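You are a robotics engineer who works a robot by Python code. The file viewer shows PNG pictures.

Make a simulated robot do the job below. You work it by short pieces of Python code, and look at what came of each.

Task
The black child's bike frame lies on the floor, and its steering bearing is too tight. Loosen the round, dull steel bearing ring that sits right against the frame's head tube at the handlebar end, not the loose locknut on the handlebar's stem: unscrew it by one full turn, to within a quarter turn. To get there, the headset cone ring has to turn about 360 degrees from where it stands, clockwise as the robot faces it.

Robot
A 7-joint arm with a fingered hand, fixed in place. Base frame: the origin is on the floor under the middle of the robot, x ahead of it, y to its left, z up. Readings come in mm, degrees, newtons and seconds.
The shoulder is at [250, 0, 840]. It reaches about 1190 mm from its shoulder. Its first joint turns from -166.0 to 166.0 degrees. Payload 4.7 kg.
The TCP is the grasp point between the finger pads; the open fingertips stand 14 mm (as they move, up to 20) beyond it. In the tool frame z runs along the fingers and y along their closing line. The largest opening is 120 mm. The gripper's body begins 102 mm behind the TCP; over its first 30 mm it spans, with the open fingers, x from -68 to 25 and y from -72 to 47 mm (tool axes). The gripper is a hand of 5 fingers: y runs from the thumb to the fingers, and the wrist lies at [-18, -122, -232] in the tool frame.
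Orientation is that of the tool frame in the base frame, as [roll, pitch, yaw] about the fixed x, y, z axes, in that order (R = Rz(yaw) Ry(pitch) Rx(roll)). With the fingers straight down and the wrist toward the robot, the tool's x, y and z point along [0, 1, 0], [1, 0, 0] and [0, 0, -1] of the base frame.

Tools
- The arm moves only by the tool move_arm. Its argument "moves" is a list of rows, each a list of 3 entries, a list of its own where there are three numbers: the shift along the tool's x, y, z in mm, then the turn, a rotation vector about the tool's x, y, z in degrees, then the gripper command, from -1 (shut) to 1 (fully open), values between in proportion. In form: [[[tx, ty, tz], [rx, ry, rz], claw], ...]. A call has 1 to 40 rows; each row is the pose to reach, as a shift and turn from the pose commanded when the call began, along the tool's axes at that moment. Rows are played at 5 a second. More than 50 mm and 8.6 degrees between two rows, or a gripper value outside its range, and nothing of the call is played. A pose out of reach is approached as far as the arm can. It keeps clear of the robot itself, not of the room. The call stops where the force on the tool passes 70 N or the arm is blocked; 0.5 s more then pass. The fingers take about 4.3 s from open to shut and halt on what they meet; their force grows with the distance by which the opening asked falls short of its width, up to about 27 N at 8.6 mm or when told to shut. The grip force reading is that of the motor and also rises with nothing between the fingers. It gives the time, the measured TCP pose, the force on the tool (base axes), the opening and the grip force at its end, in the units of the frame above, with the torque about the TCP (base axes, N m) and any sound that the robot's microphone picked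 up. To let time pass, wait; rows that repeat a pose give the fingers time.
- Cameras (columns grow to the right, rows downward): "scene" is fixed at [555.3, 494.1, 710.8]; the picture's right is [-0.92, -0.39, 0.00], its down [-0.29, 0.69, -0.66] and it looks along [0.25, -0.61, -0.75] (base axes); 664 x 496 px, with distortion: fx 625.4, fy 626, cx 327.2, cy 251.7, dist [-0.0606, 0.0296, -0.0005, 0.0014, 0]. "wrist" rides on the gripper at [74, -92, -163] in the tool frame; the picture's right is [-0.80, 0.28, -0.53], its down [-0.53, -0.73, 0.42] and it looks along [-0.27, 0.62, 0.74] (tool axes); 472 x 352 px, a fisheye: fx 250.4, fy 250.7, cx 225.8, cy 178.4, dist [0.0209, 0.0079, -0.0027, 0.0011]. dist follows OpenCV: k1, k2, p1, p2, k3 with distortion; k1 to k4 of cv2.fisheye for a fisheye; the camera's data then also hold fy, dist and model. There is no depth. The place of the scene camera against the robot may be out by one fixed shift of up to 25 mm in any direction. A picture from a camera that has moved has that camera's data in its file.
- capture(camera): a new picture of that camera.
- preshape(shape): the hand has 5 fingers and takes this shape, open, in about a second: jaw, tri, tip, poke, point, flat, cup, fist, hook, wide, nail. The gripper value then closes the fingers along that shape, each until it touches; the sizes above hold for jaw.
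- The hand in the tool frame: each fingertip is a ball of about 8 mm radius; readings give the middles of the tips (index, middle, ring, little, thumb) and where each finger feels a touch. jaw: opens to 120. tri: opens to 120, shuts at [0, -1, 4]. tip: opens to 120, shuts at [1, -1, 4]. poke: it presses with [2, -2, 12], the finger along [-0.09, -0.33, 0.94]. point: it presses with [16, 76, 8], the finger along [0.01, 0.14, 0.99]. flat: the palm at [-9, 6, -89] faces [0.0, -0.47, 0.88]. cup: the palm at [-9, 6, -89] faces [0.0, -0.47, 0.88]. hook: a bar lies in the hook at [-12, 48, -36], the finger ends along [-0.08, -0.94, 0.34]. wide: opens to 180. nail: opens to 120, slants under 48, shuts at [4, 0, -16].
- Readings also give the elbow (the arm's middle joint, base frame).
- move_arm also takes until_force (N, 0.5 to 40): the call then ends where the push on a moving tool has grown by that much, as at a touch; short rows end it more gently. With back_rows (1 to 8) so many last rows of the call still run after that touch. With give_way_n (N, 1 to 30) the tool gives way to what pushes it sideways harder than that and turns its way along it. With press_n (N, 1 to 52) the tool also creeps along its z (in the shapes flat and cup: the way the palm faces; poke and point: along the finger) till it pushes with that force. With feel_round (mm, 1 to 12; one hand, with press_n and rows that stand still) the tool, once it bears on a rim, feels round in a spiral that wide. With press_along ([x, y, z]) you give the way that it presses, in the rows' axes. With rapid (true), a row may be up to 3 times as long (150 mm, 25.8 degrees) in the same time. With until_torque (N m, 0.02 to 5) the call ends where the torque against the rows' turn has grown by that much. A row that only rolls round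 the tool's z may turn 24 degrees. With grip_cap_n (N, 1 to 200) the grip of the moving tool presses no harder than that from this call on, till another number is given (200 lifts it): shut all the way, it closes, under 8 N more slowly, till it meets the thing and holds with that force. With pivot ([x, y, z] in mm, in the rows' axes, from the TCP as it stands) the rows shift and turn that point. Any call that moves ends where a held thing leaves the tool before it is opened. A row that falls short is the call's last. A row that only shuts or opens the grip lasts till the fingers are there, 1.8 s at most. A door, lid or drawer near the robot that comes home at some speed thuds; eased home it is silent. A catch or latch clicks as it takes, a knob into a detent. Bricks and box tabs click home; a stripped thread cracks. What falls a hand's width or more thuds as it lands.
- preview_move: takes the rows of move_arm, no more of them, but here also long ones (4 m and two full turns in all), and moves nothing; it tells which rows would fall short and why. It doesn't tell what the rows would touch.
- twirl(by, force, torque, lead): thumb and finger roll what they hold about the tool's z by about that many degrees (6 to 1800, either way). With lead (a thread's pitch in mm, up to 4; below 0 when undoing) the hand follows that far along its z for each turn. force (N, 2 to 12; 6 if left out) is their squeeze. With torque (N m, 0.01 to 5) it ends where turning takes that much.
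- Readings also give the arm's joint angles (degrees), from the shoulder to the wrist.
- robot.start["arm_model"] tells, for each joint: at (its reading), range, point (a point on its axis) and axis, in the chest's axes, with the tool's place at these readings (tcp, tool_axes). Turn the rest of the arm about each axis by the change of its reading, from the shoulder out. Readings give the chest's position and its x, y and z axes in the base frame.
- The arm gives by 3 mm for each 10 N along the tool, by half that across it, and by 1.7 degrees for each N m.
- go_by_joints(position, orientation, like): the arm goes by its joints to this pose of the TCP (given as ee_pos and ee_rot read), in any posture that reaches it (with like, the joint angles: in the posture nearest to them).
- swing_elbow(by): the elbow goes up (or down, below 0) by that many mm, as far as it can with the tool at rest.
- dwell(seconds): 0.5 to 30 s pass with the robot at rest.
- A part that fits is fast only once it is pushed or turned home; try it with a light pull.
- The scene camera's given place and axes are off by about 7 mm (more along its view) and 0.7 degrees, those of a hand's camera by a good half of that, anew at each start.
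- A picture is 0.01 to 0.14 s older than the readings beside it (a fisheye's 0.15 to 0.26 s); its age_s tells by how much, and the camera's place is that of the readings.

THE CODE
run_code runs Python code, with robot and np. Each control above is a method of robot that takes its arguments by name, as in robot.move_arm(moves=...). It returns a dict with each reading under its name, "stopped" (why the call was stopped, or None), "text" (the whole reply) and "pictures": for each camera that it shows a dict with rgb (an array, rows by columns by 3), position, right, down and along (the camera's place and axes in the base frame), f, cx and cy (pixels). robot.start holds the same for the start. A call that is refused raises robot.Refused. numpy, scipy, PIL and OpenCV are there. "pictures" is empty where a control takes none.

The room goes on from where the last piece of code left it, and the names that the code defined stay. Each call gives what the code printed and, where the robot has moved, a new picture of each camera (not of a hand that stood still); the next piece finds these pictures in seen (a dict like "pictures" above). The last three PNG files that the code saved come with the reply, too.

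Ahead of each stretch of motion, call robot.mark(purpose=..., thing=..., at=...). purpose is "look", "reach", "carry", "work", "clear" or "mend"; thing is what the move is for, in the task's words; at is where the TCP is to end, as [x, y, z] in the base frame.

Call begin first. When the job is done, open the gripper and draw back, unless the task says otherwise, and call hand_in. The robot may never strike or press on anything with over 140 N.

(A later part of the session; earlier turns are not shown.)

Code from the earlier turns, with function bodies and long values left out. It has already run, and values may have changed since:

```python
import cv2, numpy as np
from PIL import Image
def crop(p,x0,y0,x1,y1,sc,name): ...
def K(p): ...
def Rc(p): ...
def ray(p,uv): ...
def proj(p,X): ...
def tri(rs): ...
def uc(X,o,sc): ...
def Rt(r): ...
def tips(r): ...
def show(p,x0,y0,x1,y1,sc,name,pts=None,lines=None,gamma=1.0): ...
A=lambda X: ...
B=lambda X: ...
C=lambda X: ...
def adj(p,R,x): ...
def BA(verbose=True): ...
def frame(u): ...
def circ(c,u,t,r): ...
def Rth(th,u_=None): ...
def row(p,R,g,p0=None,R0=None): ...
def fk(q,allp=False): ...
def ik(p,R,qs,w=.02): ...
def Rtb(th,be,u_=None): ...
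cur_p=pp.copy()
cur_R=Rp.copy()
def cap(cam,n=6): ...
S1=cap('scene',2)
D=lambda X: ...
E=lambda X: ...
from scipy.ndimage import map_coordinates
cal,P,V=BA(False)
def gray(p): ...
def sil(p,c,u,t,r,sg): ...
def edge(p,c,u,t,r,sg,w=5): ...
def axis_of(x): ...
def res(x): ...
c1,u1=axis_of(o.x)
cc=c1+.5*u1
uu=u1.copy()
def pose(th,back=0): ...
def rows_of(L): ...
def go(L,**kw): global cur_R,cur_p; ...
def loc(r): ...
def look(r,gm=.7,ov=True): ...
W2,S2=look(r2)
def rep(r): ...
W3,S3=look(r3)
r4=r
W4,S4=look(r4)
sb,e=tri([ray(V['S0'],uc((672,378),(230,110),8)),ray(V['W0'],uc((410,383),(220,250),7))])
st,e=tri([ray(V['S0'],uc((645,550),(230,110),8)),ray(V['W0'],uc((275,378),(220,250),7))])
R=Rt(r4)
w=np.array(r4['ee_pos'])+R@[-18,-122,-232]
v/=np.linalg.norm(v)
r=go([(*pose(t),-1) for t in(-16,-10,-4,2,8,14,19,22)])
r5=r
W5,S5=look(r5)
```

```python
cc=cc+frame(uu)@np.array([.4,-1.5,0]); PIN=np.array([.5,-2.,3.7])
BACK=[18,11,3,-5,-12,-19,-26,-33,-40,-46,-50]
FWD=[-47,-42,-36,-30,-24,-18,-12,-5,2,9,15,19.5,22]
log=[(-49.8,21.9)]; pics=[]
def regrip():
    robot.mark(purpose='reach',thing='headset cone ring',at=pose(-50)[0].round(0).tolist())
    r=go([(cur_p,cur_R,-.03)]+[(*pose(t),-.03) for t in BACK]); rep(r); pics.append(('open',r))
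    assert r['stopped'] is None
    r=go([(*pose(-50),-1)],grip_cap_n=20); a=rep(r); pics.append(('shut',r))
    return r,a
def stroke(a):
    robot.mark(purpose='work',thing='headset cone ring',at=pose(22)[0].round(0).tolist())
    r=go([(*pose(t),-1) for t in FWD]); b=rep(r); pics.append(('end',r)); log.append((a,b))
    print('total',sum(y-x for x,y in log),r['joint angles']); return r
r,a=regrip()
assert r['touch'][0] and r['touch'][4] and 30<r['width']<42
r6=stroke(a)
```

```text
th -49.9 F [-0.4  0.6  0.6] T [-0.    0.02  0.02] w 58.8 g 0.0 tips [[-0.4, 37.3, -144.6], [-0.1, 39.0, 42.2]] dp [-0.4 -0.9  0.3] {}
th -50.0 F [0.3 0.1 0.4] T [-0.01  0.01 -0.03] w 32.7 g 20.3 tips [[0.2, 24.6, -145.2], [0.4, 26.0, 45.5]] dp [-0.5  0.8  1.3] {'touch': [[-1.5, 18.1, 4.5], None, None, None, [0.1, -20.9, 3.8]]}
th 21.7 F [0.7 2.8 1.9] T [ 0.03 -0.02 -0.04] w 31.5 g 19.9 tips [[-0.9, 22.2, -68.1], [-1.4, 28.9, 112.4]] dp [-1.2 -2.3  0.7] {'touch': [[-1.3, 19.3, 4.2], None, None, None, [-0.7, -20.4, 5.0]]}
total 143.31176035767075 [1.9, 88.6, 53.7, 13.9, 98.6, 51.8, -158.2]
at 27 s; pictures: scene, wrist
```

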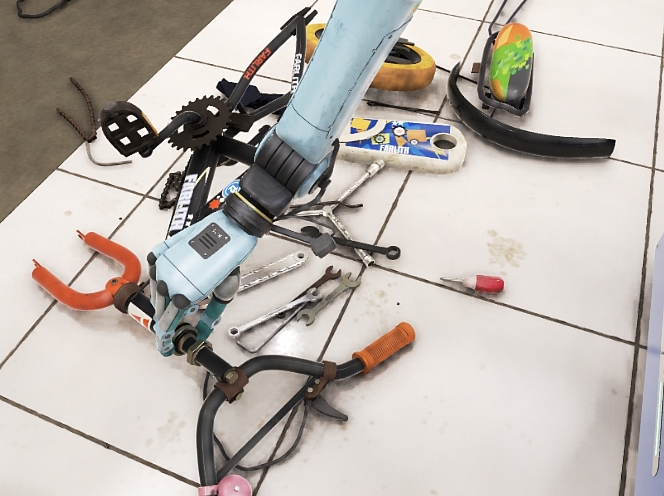

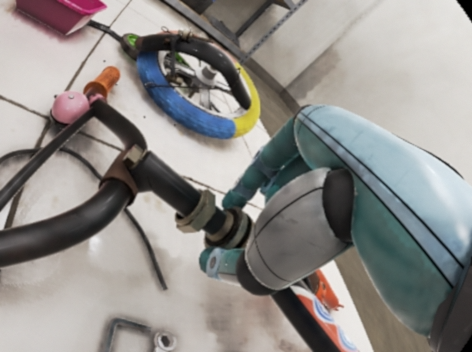

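```python
def tile(ps,box,sc,name,nc=3,gm=.75):
    x0,y0,x1,y1=box; ims=[]
    for p in ps:
        a=(255*(p['rgb'][y0:y1,x0:x1]/255.)**gm).astype(np.uint8)
        h=cv2.cvtColor(a,cv2.COLOR_RGB2HSV).astype(float); h[...,1]=np.clip(h[...,1]*1.8,0,255); a=cv2.cvtColor(h.astype(np.uint8),cv2.COLOR_HSV2RGB)
        ims.append(np.array(Image.fromarray(a).resize(((x1-x0)*sc,(y1-y0)*sc),Image.BICUBIC)))
    while len(ims)%nc: ims.append(ims[0]*0)
    Image.fromarray(np.vstack([np.hstack(ims[i:i+nc]) for i in range(0,len(ims),nc)])).save(name)
print([(k,list(r['pictures'])) for k,r in pics])
ws=[r['pictures']['wrist'] for k,r in pics if 'wrist' in r['pictures']]
W6=seen['wrist']; S6=seen['scene']
tile([W2,W3,W5]+ws+[W6],(195,200,260,265),7,'a.png')
tile([S5,S6],(160,315,220,370),10,'b.png',nc=2)
```

```text
[('open', []), ('shut', []), ('end', [])]
at 27 s; pictures: a.png, b.png
```

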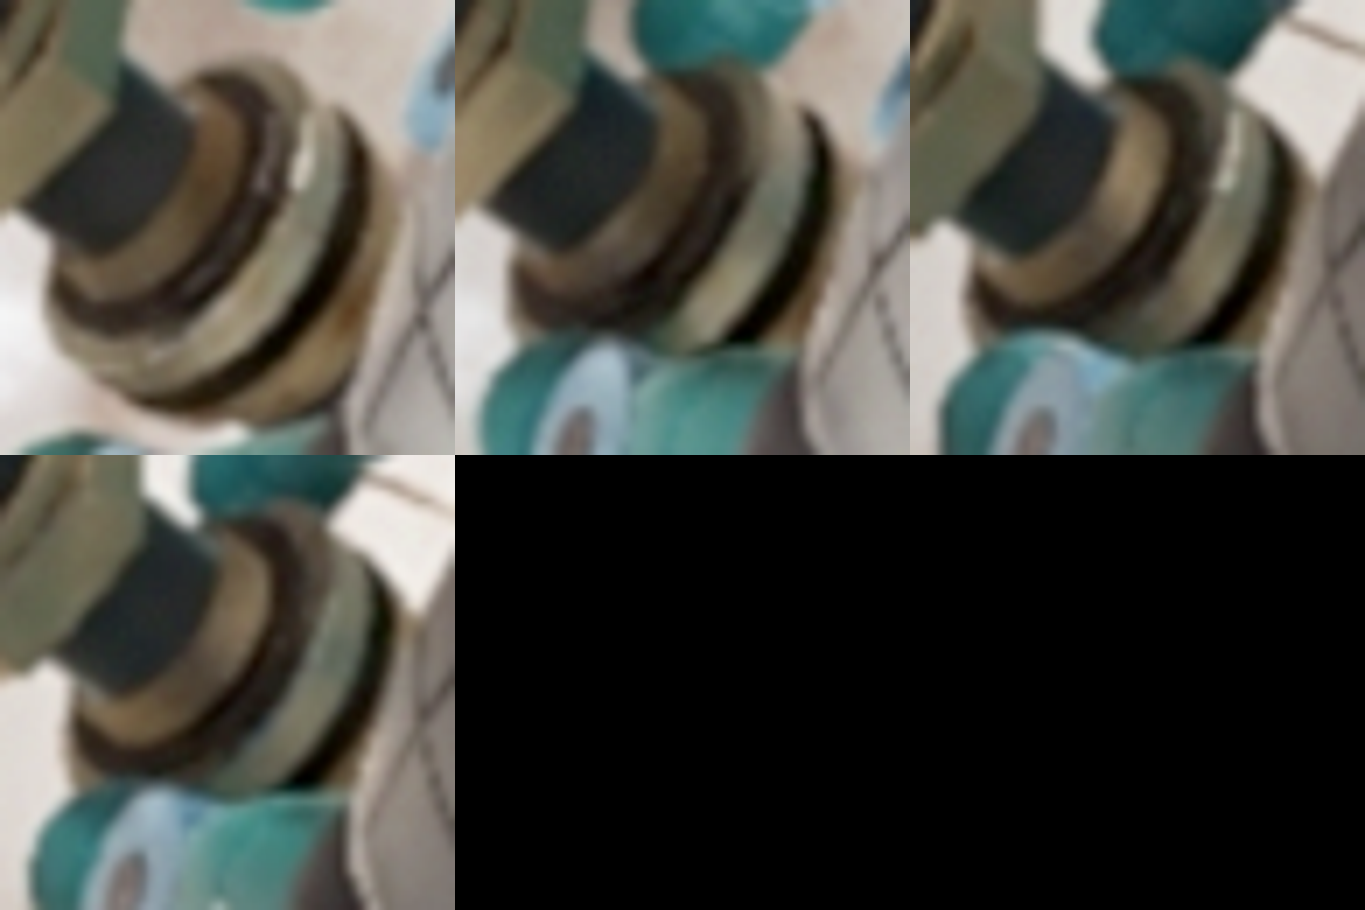

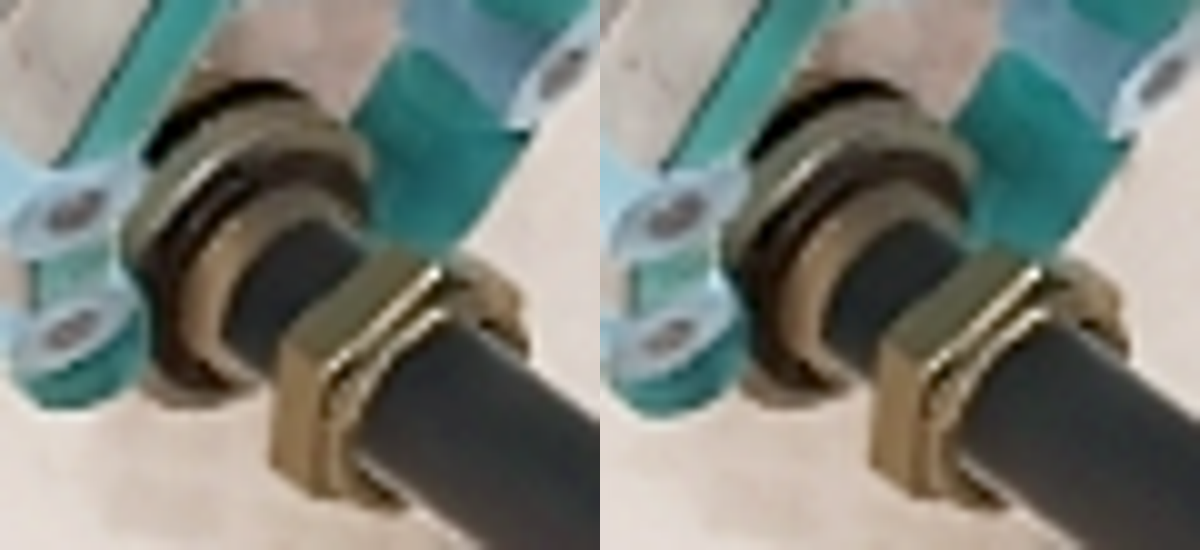

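```python
cc=cc+frame(uu)@np.array([.4,.8,-.2])
caps=[]
for i in range(2):
    r,a=regrip()
    assert r['touch'][0] and r['touch'][4] and 30<r['width']<42
    caps.append(robot.capture(camera='wrist')['pictures']['wrist'])
    r=stroke(a)
    caps.append(robot.capture(camera='wrist')['pictures']['wrist'])
    assert r['stopped'] is None and np.linalg.norm(r['wrist_torque'])<.3 and np.linalg.norm(r['ft_force'])<12
    cc=cc+.2*uu
r8=r
tile(caps,(195,200,260,265),8,'a.png',nc=2)
```

```text
th -49.9 F [-0.4 -0.4 -0. ] T [0.01 0.01 0.  ] w 58.6 g 0.1 tips [[-0.1, 39.0, -143.1], [1.0, 37.6, 41.4]] dp [-0.4 -0.6  0.4] {}
th -49.8 F [-1.2 -1.2  0.2] T [-0.02  0.02  0.02] w 35.0 g 19.8 tips [[1.3, 24.8, -145.7], [0.8, 27.7, 40.9]] dp [-0.4 -0.9  0.8] {'touch': [[1.5, 18.5, 6.3], None, None, None, [-0.1, -22.0, 1.9]]}
th 21.9 F [ 0.8 -0.1 -0.6] T [ 0.06 -0.02 -0.01] w 33.4 g 20.3 tips [[-0.9, 24.0, -72.2], [-1.5, 27.8, 110.3]] dp [-2.5 -1.   0.5] {'touch': [[1.6, 17.5, 5.6], None, None, None, [0.2, -21.5, 1.3]]}
total 215.06605246342735 [2.0, 88.5, 53.0, 15.2, 98.9, 52.3, -158.9]
th -50.2 F [-0.3 -0.4  0.1] T [-0.02  0.02 -0.05] w 57.3 g 0.0 tips [[1.2, 39.3, -144.8], [0.4, 37.7, 42.8]] dp [0.  0.4 1.6] {}
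th -50.2 F [ 1.7 -0.7  0. ] T [ 0.03 -0.01 -0.01] w 32.0 g 19.8 tips [[1.4, 25.0, -147.1], [1.5, 26.3, 43.8]] dp [0.5 0.5 2. ] {'touch': [[-0.3, 18.1, 3.6], None, None, None, [0.5, -21.8, 4.4]]}
th 21.9 F [0.4 0.2 2.3] T [ 0.01 -0.04 -0.03] w 31.9 g 19.9 tips [[0.9, 24.1, -70.7], [1.0, 27.0, 111.8]] dp [-0.1 -0.2  1. ] {'touch': [[0.6, 16.6, 3.6], None, None, None, [-0.3, -21.7, 3.8]]}
total 287.1743635516513 [1.9, 88.8, 53.1, 14.5, 98.3, 52.2, -158.2]
at 46 s; pictures: scene, wrist, a.png
```

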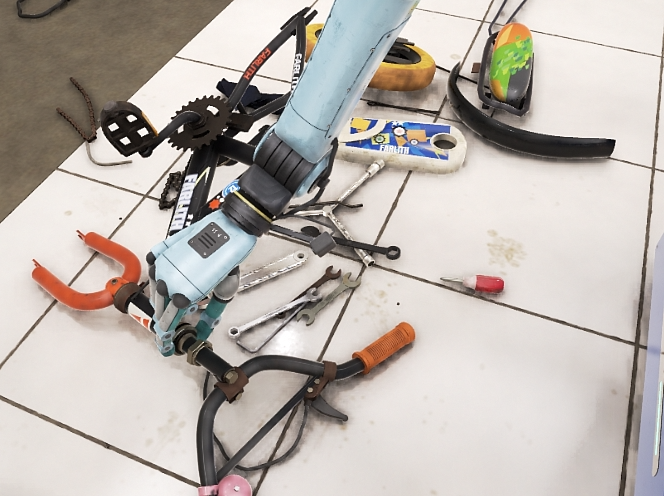

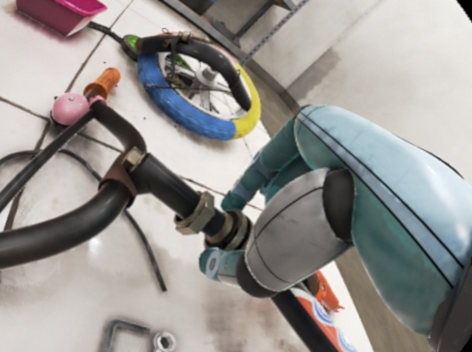

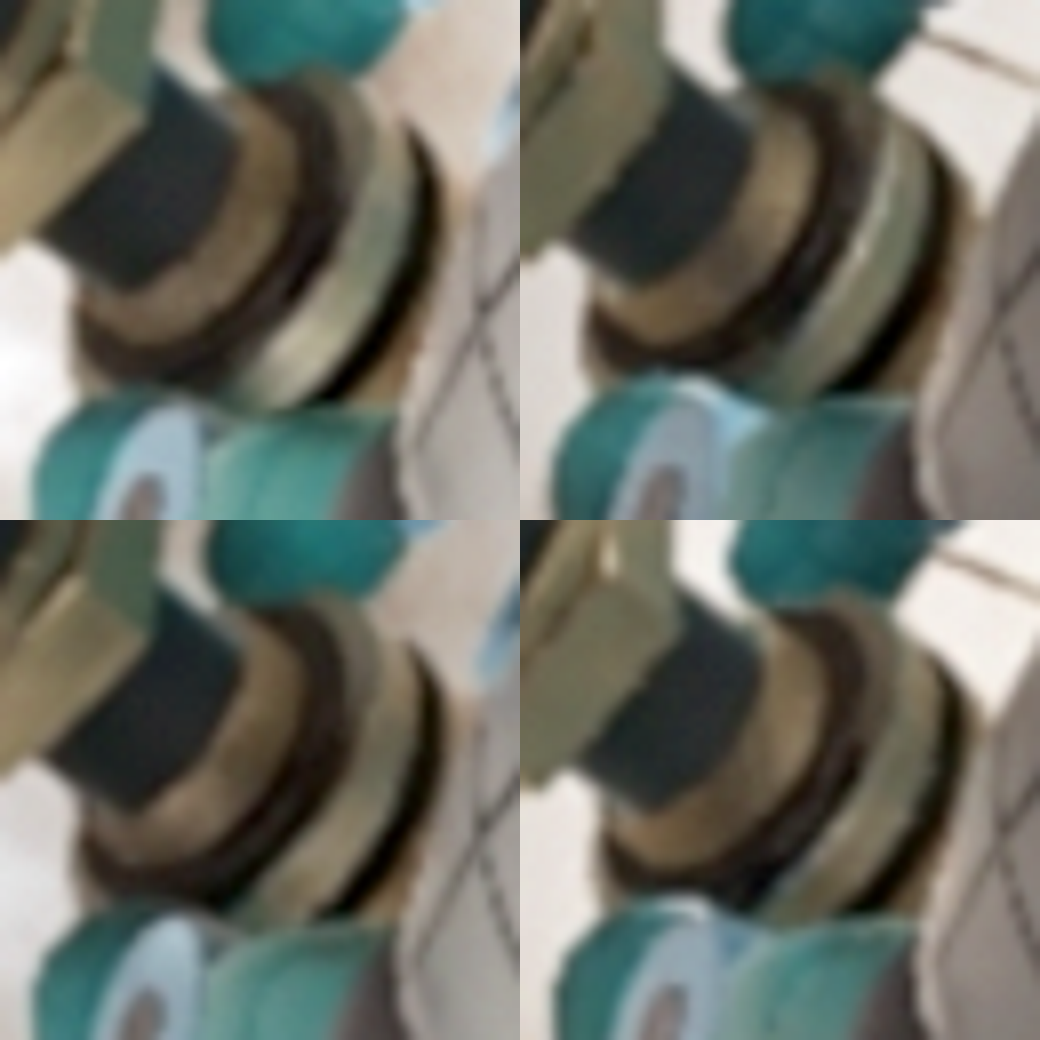

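```python
r,a=regrip()
assert r['touch'][0] and r['touch'][4] and 30<r['width']<42
r9=stroke(a); print(log)
```

```text
th -49.9 F [-0.1  1.1 -0.3] T [-0.   -0.01 -0.01] w 58.0 g 0.0 tips [[0.9, 39.1, -140.2], [1.7, 37.2, 37.1]] dp [ 0.3  0.6 -1.3] {}
th -49.9 F [ 0.3 -0.2 -1.9] T [ 0.02  0.03 -0.02] w 34.8 g 20.1 tips [[1.8, 25.2, -136.9], [1.8, 27.8, 35.2]] dp [ 0.6  0.4 -1.8] {'touch': [[0.1, 18.2, 5.7], None, None, None, [-0.3, -23.5, 4.1]]}
th 21.9 F [-0.1  2.1 -1.9] T [0.05 0.01 0.03] w 33.2 g 20.1 tips [[1.8, 23.6, -65.1], [1.1, 28.5, 108.2]] dp [ 0.8 -1.3 -0.9] {'touch': [[0.8, 18.3, 4.9], None, None, None, [-0.8, -21.7, 2.5]]}
total 358.90252835177773 [1.9, 88.3, 54.1, 13.8, 98.6, 52.0, -158.1]
[(-49.8, 21.9), (np.float64(-49.95630831408408), np.float64(21.655452043586678)), (np.float64(-49.821443603407964), np.float64(21.932848502348648)), (np.float64(-50.17330816483803), np.float64(21.935002923385905)), (np.float64(-49.85853663964649), np.float64(21.869628160479902))]
at 55 s; pictures: scene, wrist
```

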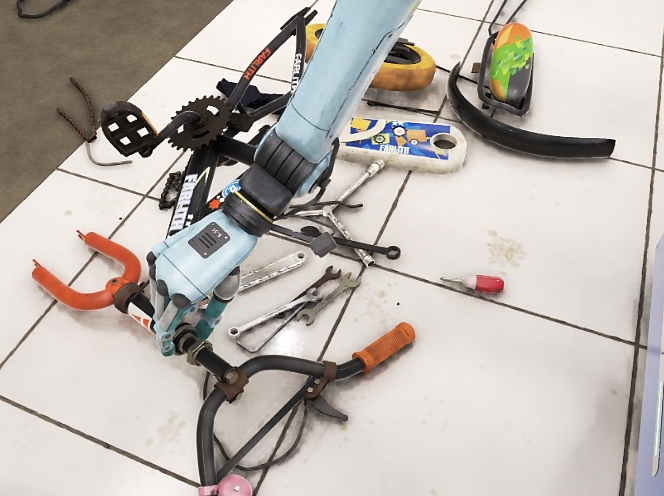

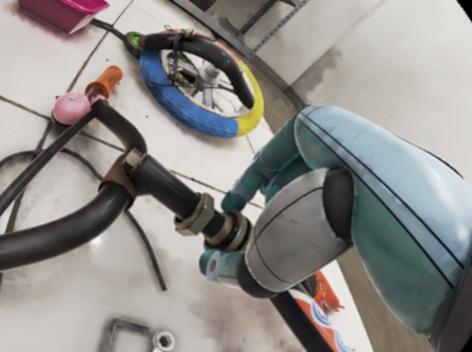

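```python
S9=seen['scene'];W9=seen['wrist']
tile([S5,S6,S9],(165,318,210,365),10,'a.png')
tile([W5,W6,caps[1],caps[3],W9],(195,200,260,265),7,'b.png')
def prof(p,angs,r=21):
    ts=np.arange(-14,12,.25); Fm=frame(u1); out=[]
    for a in np.radians(angs):
        X=c1+np.outer(ts,u1)-r*(np.sin(a)*Fm[:,1]+np.cos(a)*Fm[:,2]); U=proj(p,X)
        out.append(map_coordinates(gray(p),[U[:,1],U[:,0]],order=3))
    return ts,np.mean(out,0)
for p in(S5,adj(S6,None,cal),adj(S9,None,cal)):
    ts,g=prof(p,np.arange(0,30,2)); print(g[::4].round(0))
```

```text
[102. 103. 102.  96.  89.  84.  64.  26.   3.  -1.   6.  34.  67.  83.
  81.  79.  96. 102.  74.  48.  43.  42.  35.  24.  19.  21.]
[109. 110. 110. 102.  93.  86.  69.  33.   5.  -1.   4.  29.  65.  80.
  75.  75.  92.  91.  63.  47.  45.  42.  34.  24.  20.  23.]
[111. 113. 111. 100.  91.  87.  68.  29.   1.  -2.  18.  54.  78.  79.
  76.  81.  82.  63.  49.  47.  41.  34.  26.  22.  22.  29.]
at 55 s; pictures: a.png, b.png
```

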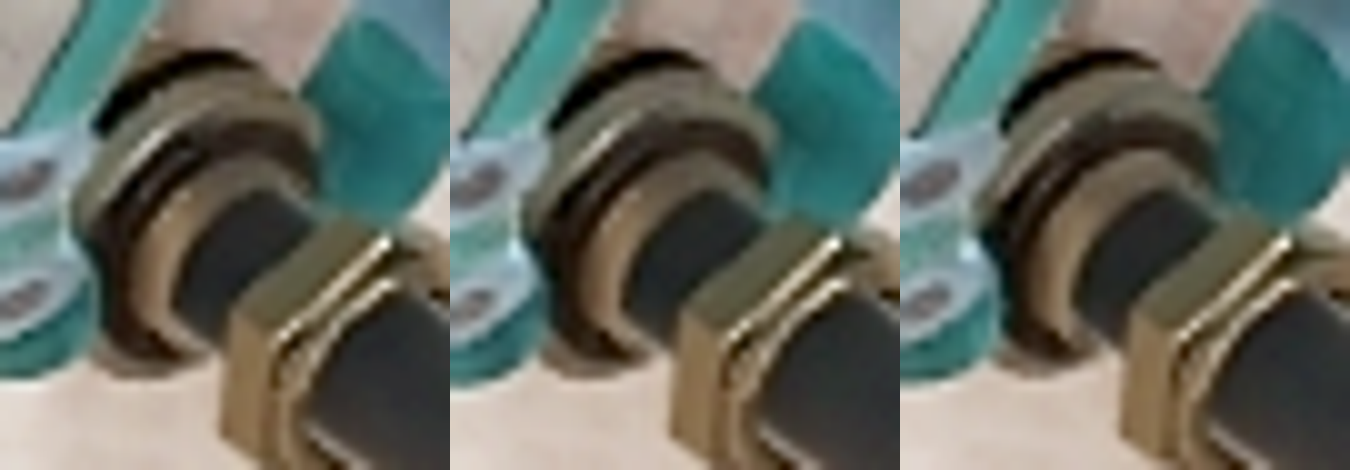

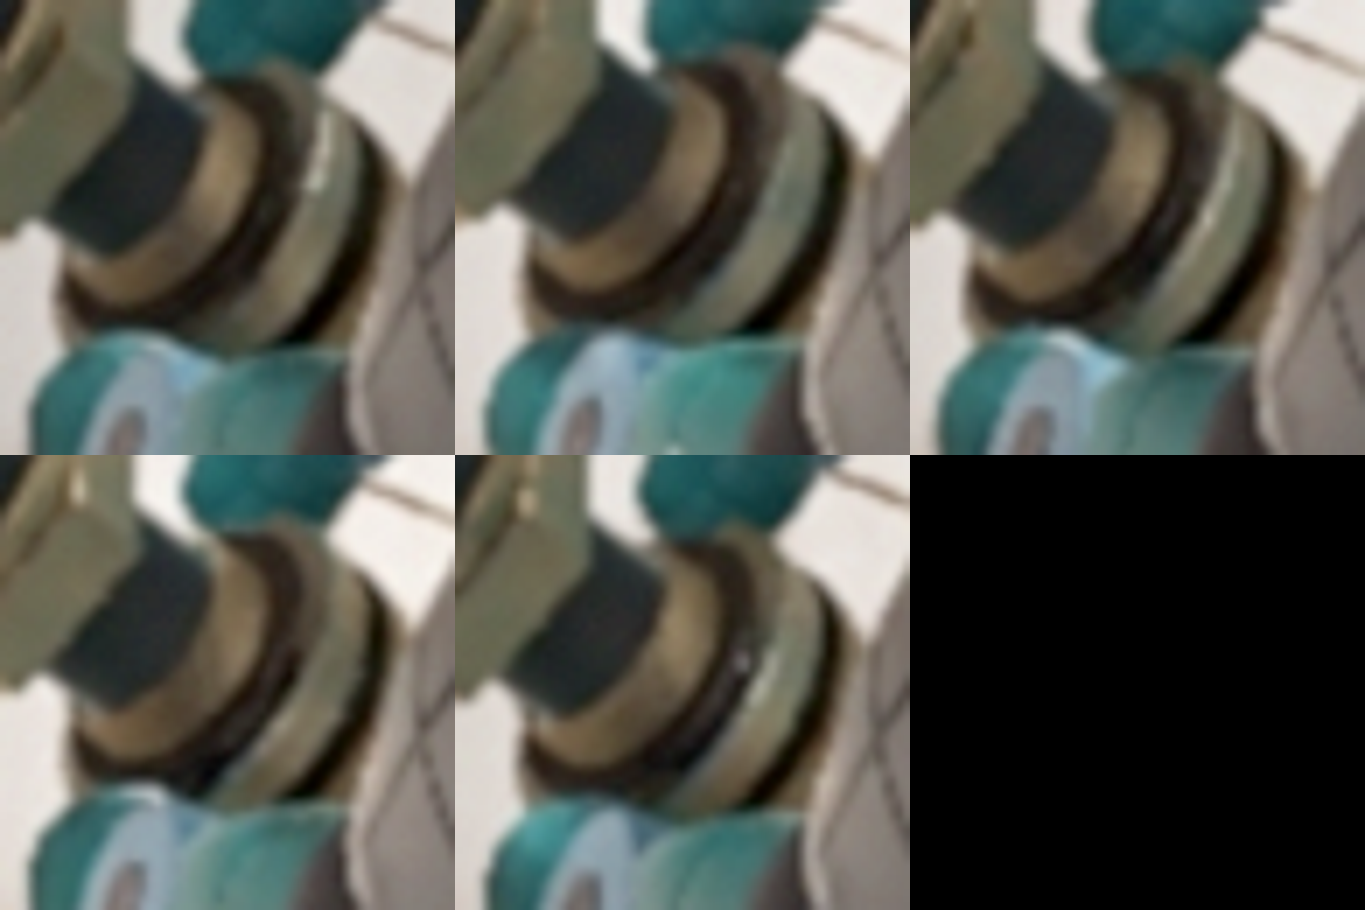

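```python
def edges(p,angs):
    ts,g=prof(p,angs); m=(ts>-9)&(ts<-2); i=np.where(m)[0][np.argmin(g[m])]
    d=np.gradient(g); 
    lo=slice(max(i-16,0),i); hi=slice(i,i+16)
    wl=np.clip(-d[lo],0,None)**2; wh=np.clip(d[hi],0,None)**2
    return round(float((ts[lo]*wl).sum()/wl.sum()),2),round(float((ts[hi]*wh).sum()/wh.sum()),2)
SS={'S0 0':V['S0'],'S1 0':adj(S1,None,cal),'S2 0':S2,'S4 30':S4,'S5 72':S5,'S6 143':adj(S6,None,cal),'S9 359':adj(S9,None,cal)}
for k,p in SS.items():
    print(k,[edges(p,np.arange(a,a+16,2)) for a in(-5,10,25)]); 
for k,p in SS.items(): print(k,prof(p,np.arange(0,30,2))[1][::4].round(0).astype(int).tolist())
ends=[r for k,r in pics if k=='end']; shuts=[r for k,r in pics if k=='shut']
WW={'72':W5,'143':adj(W6,Rt(ends[0]),cal),'215':adj(caps[1],Rt(ends[1]),cal),'287':adj(caps[3],Rt(ends[2]),cal),'359':adj(W9,Rt(ends[3]),cal)}
for k,p in WW.items(): print(k,[np.diff(edges(p,np.arange(a,a+16,2))).round(2) for a in(15,30,45,60)])
WW2={'0':W3,'143':adj(caps[0],Rt(shuts[1]),cal),'215':adj(caps[2],Rt(shuts[2]),cal)}
for k,p in WW2.items(): print(k,[np.diff(edges(p,np.arange(a,a+16,2)-72)).round(2) for a in(15,30,45,60)])
```

```text
S0 0 [(-7.58, -2.56), (-7.38, -2.5), (-7.73, -3.1)]
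S1 0 [(-7.56, -2.55), (-7.37, -2.5), (-7.67, -3.12)]
S2 0 [(-7.35, -2.41), (-7.32, -2.44), (-8.1, -2.94)]
S4 30 [(-7.39, -2.33), (-7.31, -2.43), (-7.4, -2.66)]
S5 72 [(-7.26, -2.72), (-7.3, -2.97), (-7.34, -2.74)]
S6 143 [(-6.67, -2.72), (-7.47, -2.77), (-7.3, -2.79)]
S9 359 [(-6.99, -3.42), (-7.43, -3.36), (-7.38, -3.3)]
S0 0 [55, 72, 81, 88, 95, 96, 77, 38, 17, 19, 19, 30, 78, 117, 113, 104, 109, 115, 88, 55, 50, 55, 50, 36, 25, 24]
S1 0 [52, 69, 79, 88, 96, 97, 77, 36, 14, 15, 15, 28, 78, 116, 114, 107, 104, 90, 65, 48, 48, 49, 42, 32, 25, 24]
S2 0 [140, 120, 94, 83, 85, 85, 68, 29, 4, 2, 3, 18, 66, 101, 97, 88, 92, 97, 77, 49, 44, 46, 39, 29, 20, 20]
S4 30 [51, 63, 71, 79, 87, 89, 69, 29, 3, -1, 1, 22, 70, 100, 99, 92, 77, 49, 32, 37, 41, 34, 24, 18, 17, 19]
S5 72 [102, 103, 102, 96, 89, 84, 64, 26, 3, -1, 6, 34, 67, 83, 81, 79, 96, 102, 74, 48, 43, 42, 35, 24, 19, 21]
S6 143 [109, 110, 110, 102, 93, 86, 69, 33, 5, -1, 4, 29, 65, 80, 75, 75, 92, 91, 63, 47, 45, 42, 34, 24, 20, 23]
S9 359 [111, 113, 111, 100, 91, 87, 68, 29, 1, -2, 18, 54, 78, 79, 76, 81, 82, 63, 49, 47, 41, 34, 26, 22, 22, 29]
72 [array([5.1]), array([5.31]), array([4.38]), array([3.83])]
143 [array([4.59]), array([4.8]), array([5.22]), array([4.11])]
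215 [array([4.57]), array([4.95]), array([4.22]), array([3.91])]
287 [array([4.38]), array([4.69]), array([4.44]), array([3.36])]
359 [array([4.18]), array([4.63]), array([4.67]), array([3.71])]
0 [array([4.93]), array([4.94]), array([4.77]), array([4.25])]
143 [array([4.92]), array([4.82]), array([4.16]), array([3.8])]
215 [array([4.55]), array([4.37]), array([4.05]), array([3.32])]
at 55 s; pictures: none, as the robot has not moved
```

```python
S9b=adj(cap('scene',4),None,cal); SS['S9b 359']=S9b
def cross(p,angs,r,t0,t1):
    ts=np.arange(t0,t1,.1); Fm=frame(u1); out=[]
    for a in np.radians(angs):
        X=c1+np.outer(ts,u1)-r*(np.sin(a)*Fm[:,1]+np.cos(a)*Fm[:,2]); U=proj(p,X)
        out.append(map_coordinates(gray(p),[U[:,1],U[:,0]],order=3))
    g=np.mean(out,0); d=np.gradient(g)
    up=np.clip(d,0,None)**2; dn=np.clip(-d,0,None)**2
    return round(float((ts*up).sum()/up.sum()),2),round(float((ts*dn).sum()/max(dn.sum(),1e-9)),2)
for k,p in SS.items():
    print(k,'silh',cross(p,np.arange(-165,-140,2),20,-1,9)[0],'collar',cross(p,np.arange(-60,0,3),12.7,2.5,15),'nut',cross(p,np.arange(-40,-10,3),17,18,27)[0])
tile([SS[k] for k in('S0 0','S1 0','S2 0','S5 72','S6 143','S9b 359')],(162,318,202,358),12,'a.png')
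```

```text
S0 0 silh 3.25 collar (5.02, 10.76) nut 25.69
S1 0 silh 3.22 collar (5.03, 10.68) nut 25.69
S2 0 silh 3.19 collar (5.01, 10.68) nut 25.66
S4 30 silh 3.23 collar (5.02, 10.89) nut 25.63
S5 72 silh 3.26 collar (4.86, 11.23) nut 25.65
S6 143 silh 2.79 collar (4.71, 11.25) nut 25.68
S9 359 silh 1.98 collar (4.42, 11.36) nut 25.7
S9b 359 silh 1.96 collar (4.42, 11.36) nut 25.69
at 55 s; pictures: a.png
```

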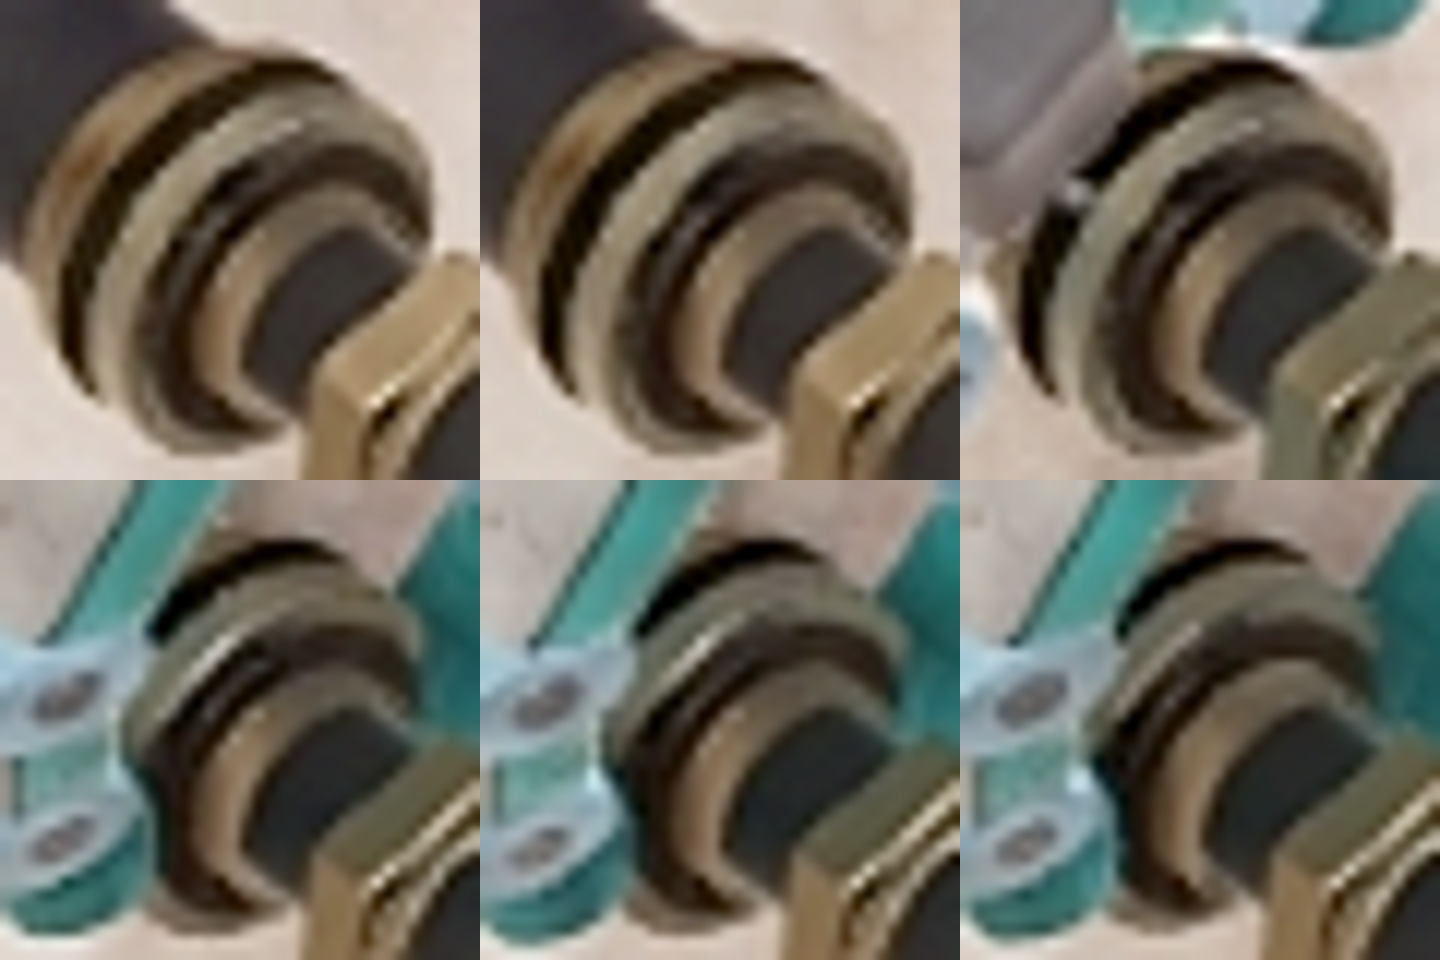

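```python
d=-cur_R[:,2]*.5+np.array([0,0,.5]); d/=np.linalg.norm(d)
pe=cur_p+d*140
robot.mark(purpose='clear',thing='headset cone ring',at=pe.round(0).tolist())
L=[(cur_p,cur_R,0.)]+[(cur_p+d*b,cur_R,g) for b,g in((4,.1),(12,.2),(24,.3),(40,.4),(58,.5),(77,.6),(95,.7),(111,.8),(125,.9),(135,1),(140,1))]
pv=robot.preview_move(moves=rows_of(L)); print(pv['text'])
assert 'every row is in reach' in pv['text']
r=go(L); print(r['text'])
```

```text
every row is in reach
fingertips at the last pose, as now bent (base frame): [[891.0, 165.0, 220.0], [875.0, 116.0, 279.0], [891.0, 104.0, 288.0], [902.0, 95.0, 294.0], [875.0, 120.0, 202.0]]
clock: 59.2
ee_pos: [884.3, 143.8, 213.9]
ee_rot: [158.0, 5.2, 156.5]
ft_force: [0.7, -0.7, 0.7]
wrist_torque: [0.01, -0.03, 0.02]
width: 114.9
gripper_force: 0.0
shape: tip
fingertips: [[-0.3, 67.2, 4.2], [-11.4, -4.1, -56.2], [-30.0, -8.9, -66.0], [-43.2, -10.4, -73.4], [0.1, -69.5, 2.7]]
joint angles: [4.3, 58.4, 73.9, 26.3, 98.2, 53.4, -161.0]
elbow: [609.0, -28.9, 769.7]
joints allow a turn about the tool's z of: [60.0, -70.0]
chest position: [249.4, 0.2, 839.8]
chest axes: [[1.0, 0.0, -0.0001], [0.0, 1.0, 0.0], [0.0001, 0.0, 1.0]]
at 59 s; pictures: scene, wrist
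```

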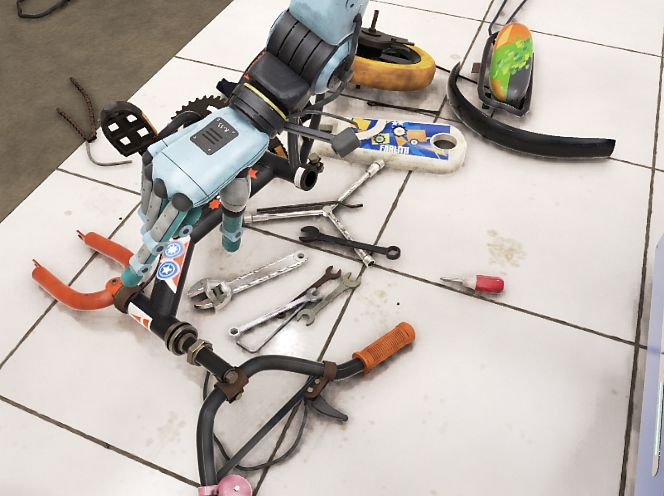

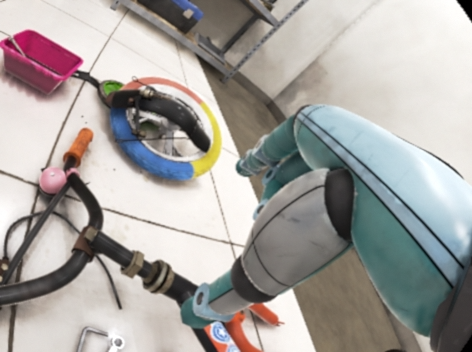

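```python
SE=adj(seen['scene'],None,cal)
for k,p in(('start',V['S0']),('end',SE)):
    print(k,[edges(p,np.arange(a,a+16,2)) for a in(-80,-50,-20,10)],'silh',cross(p,np.arange(-165,-140,2),20,-1,9)[0],cross(p,np.arange(60,85,2),20,-1,9)[0],'nut',cross(p,np.arange(-40,-10,3),17,18,27)[0])
tile([V['S0'],SE],(160,315,220,370),11,'a.png',nc=2)
df=np.abs(S1['rgb'].astype(int)-SE['rgb']).max(2); Image.fromarray(np.clip(df*3,0,255).astype(np.uint8)).resize((996,744)).save('b.png')
```

```text
start [(-7.12, -2.6), (-7.19, -2.2), (-7.19, -2.37), (-7.38, -2.5)] silh 3.25 5.68 nut 25.69
end [(-7.09, -3.29), (-7.31, -3.24), (-7.43, -3.41), (-7.36, -3.36)] silh 1.89 5.17 nut 25.71
at 59 s; pictures: a.png, b.png
```

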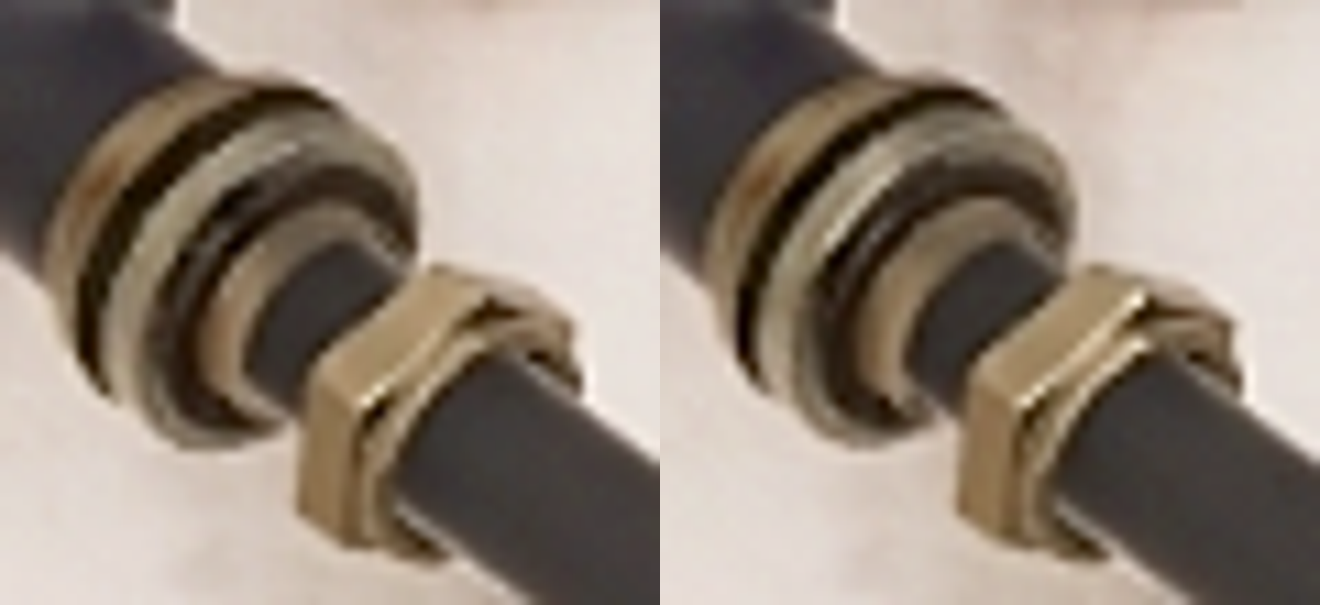

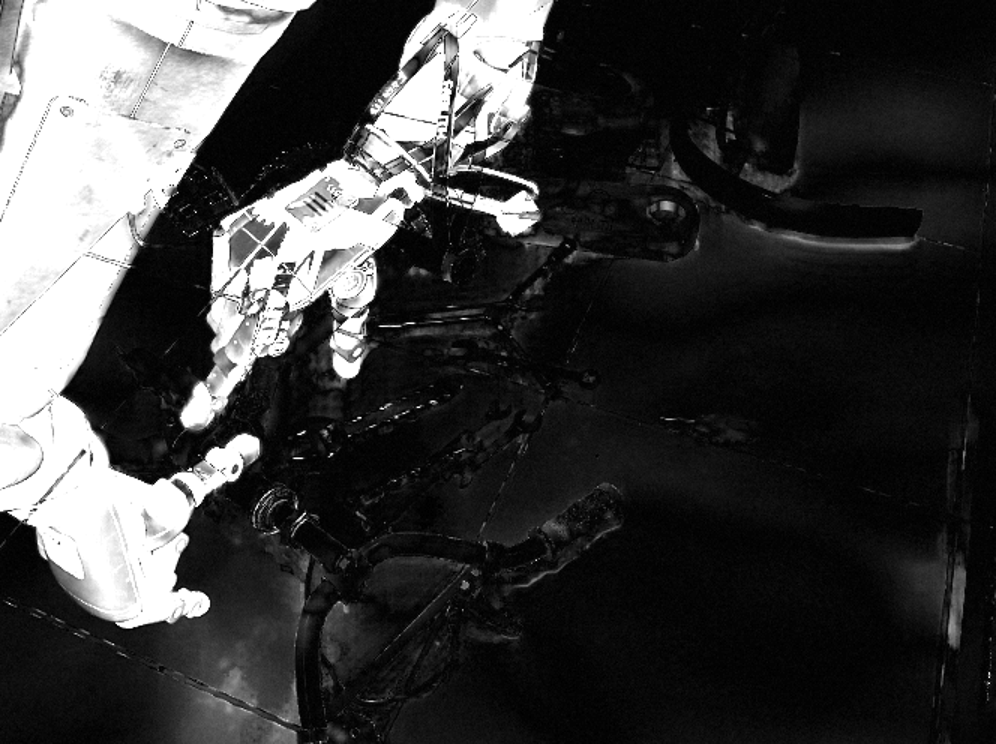

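Request:
hand_in()

```text
Handed in.
```

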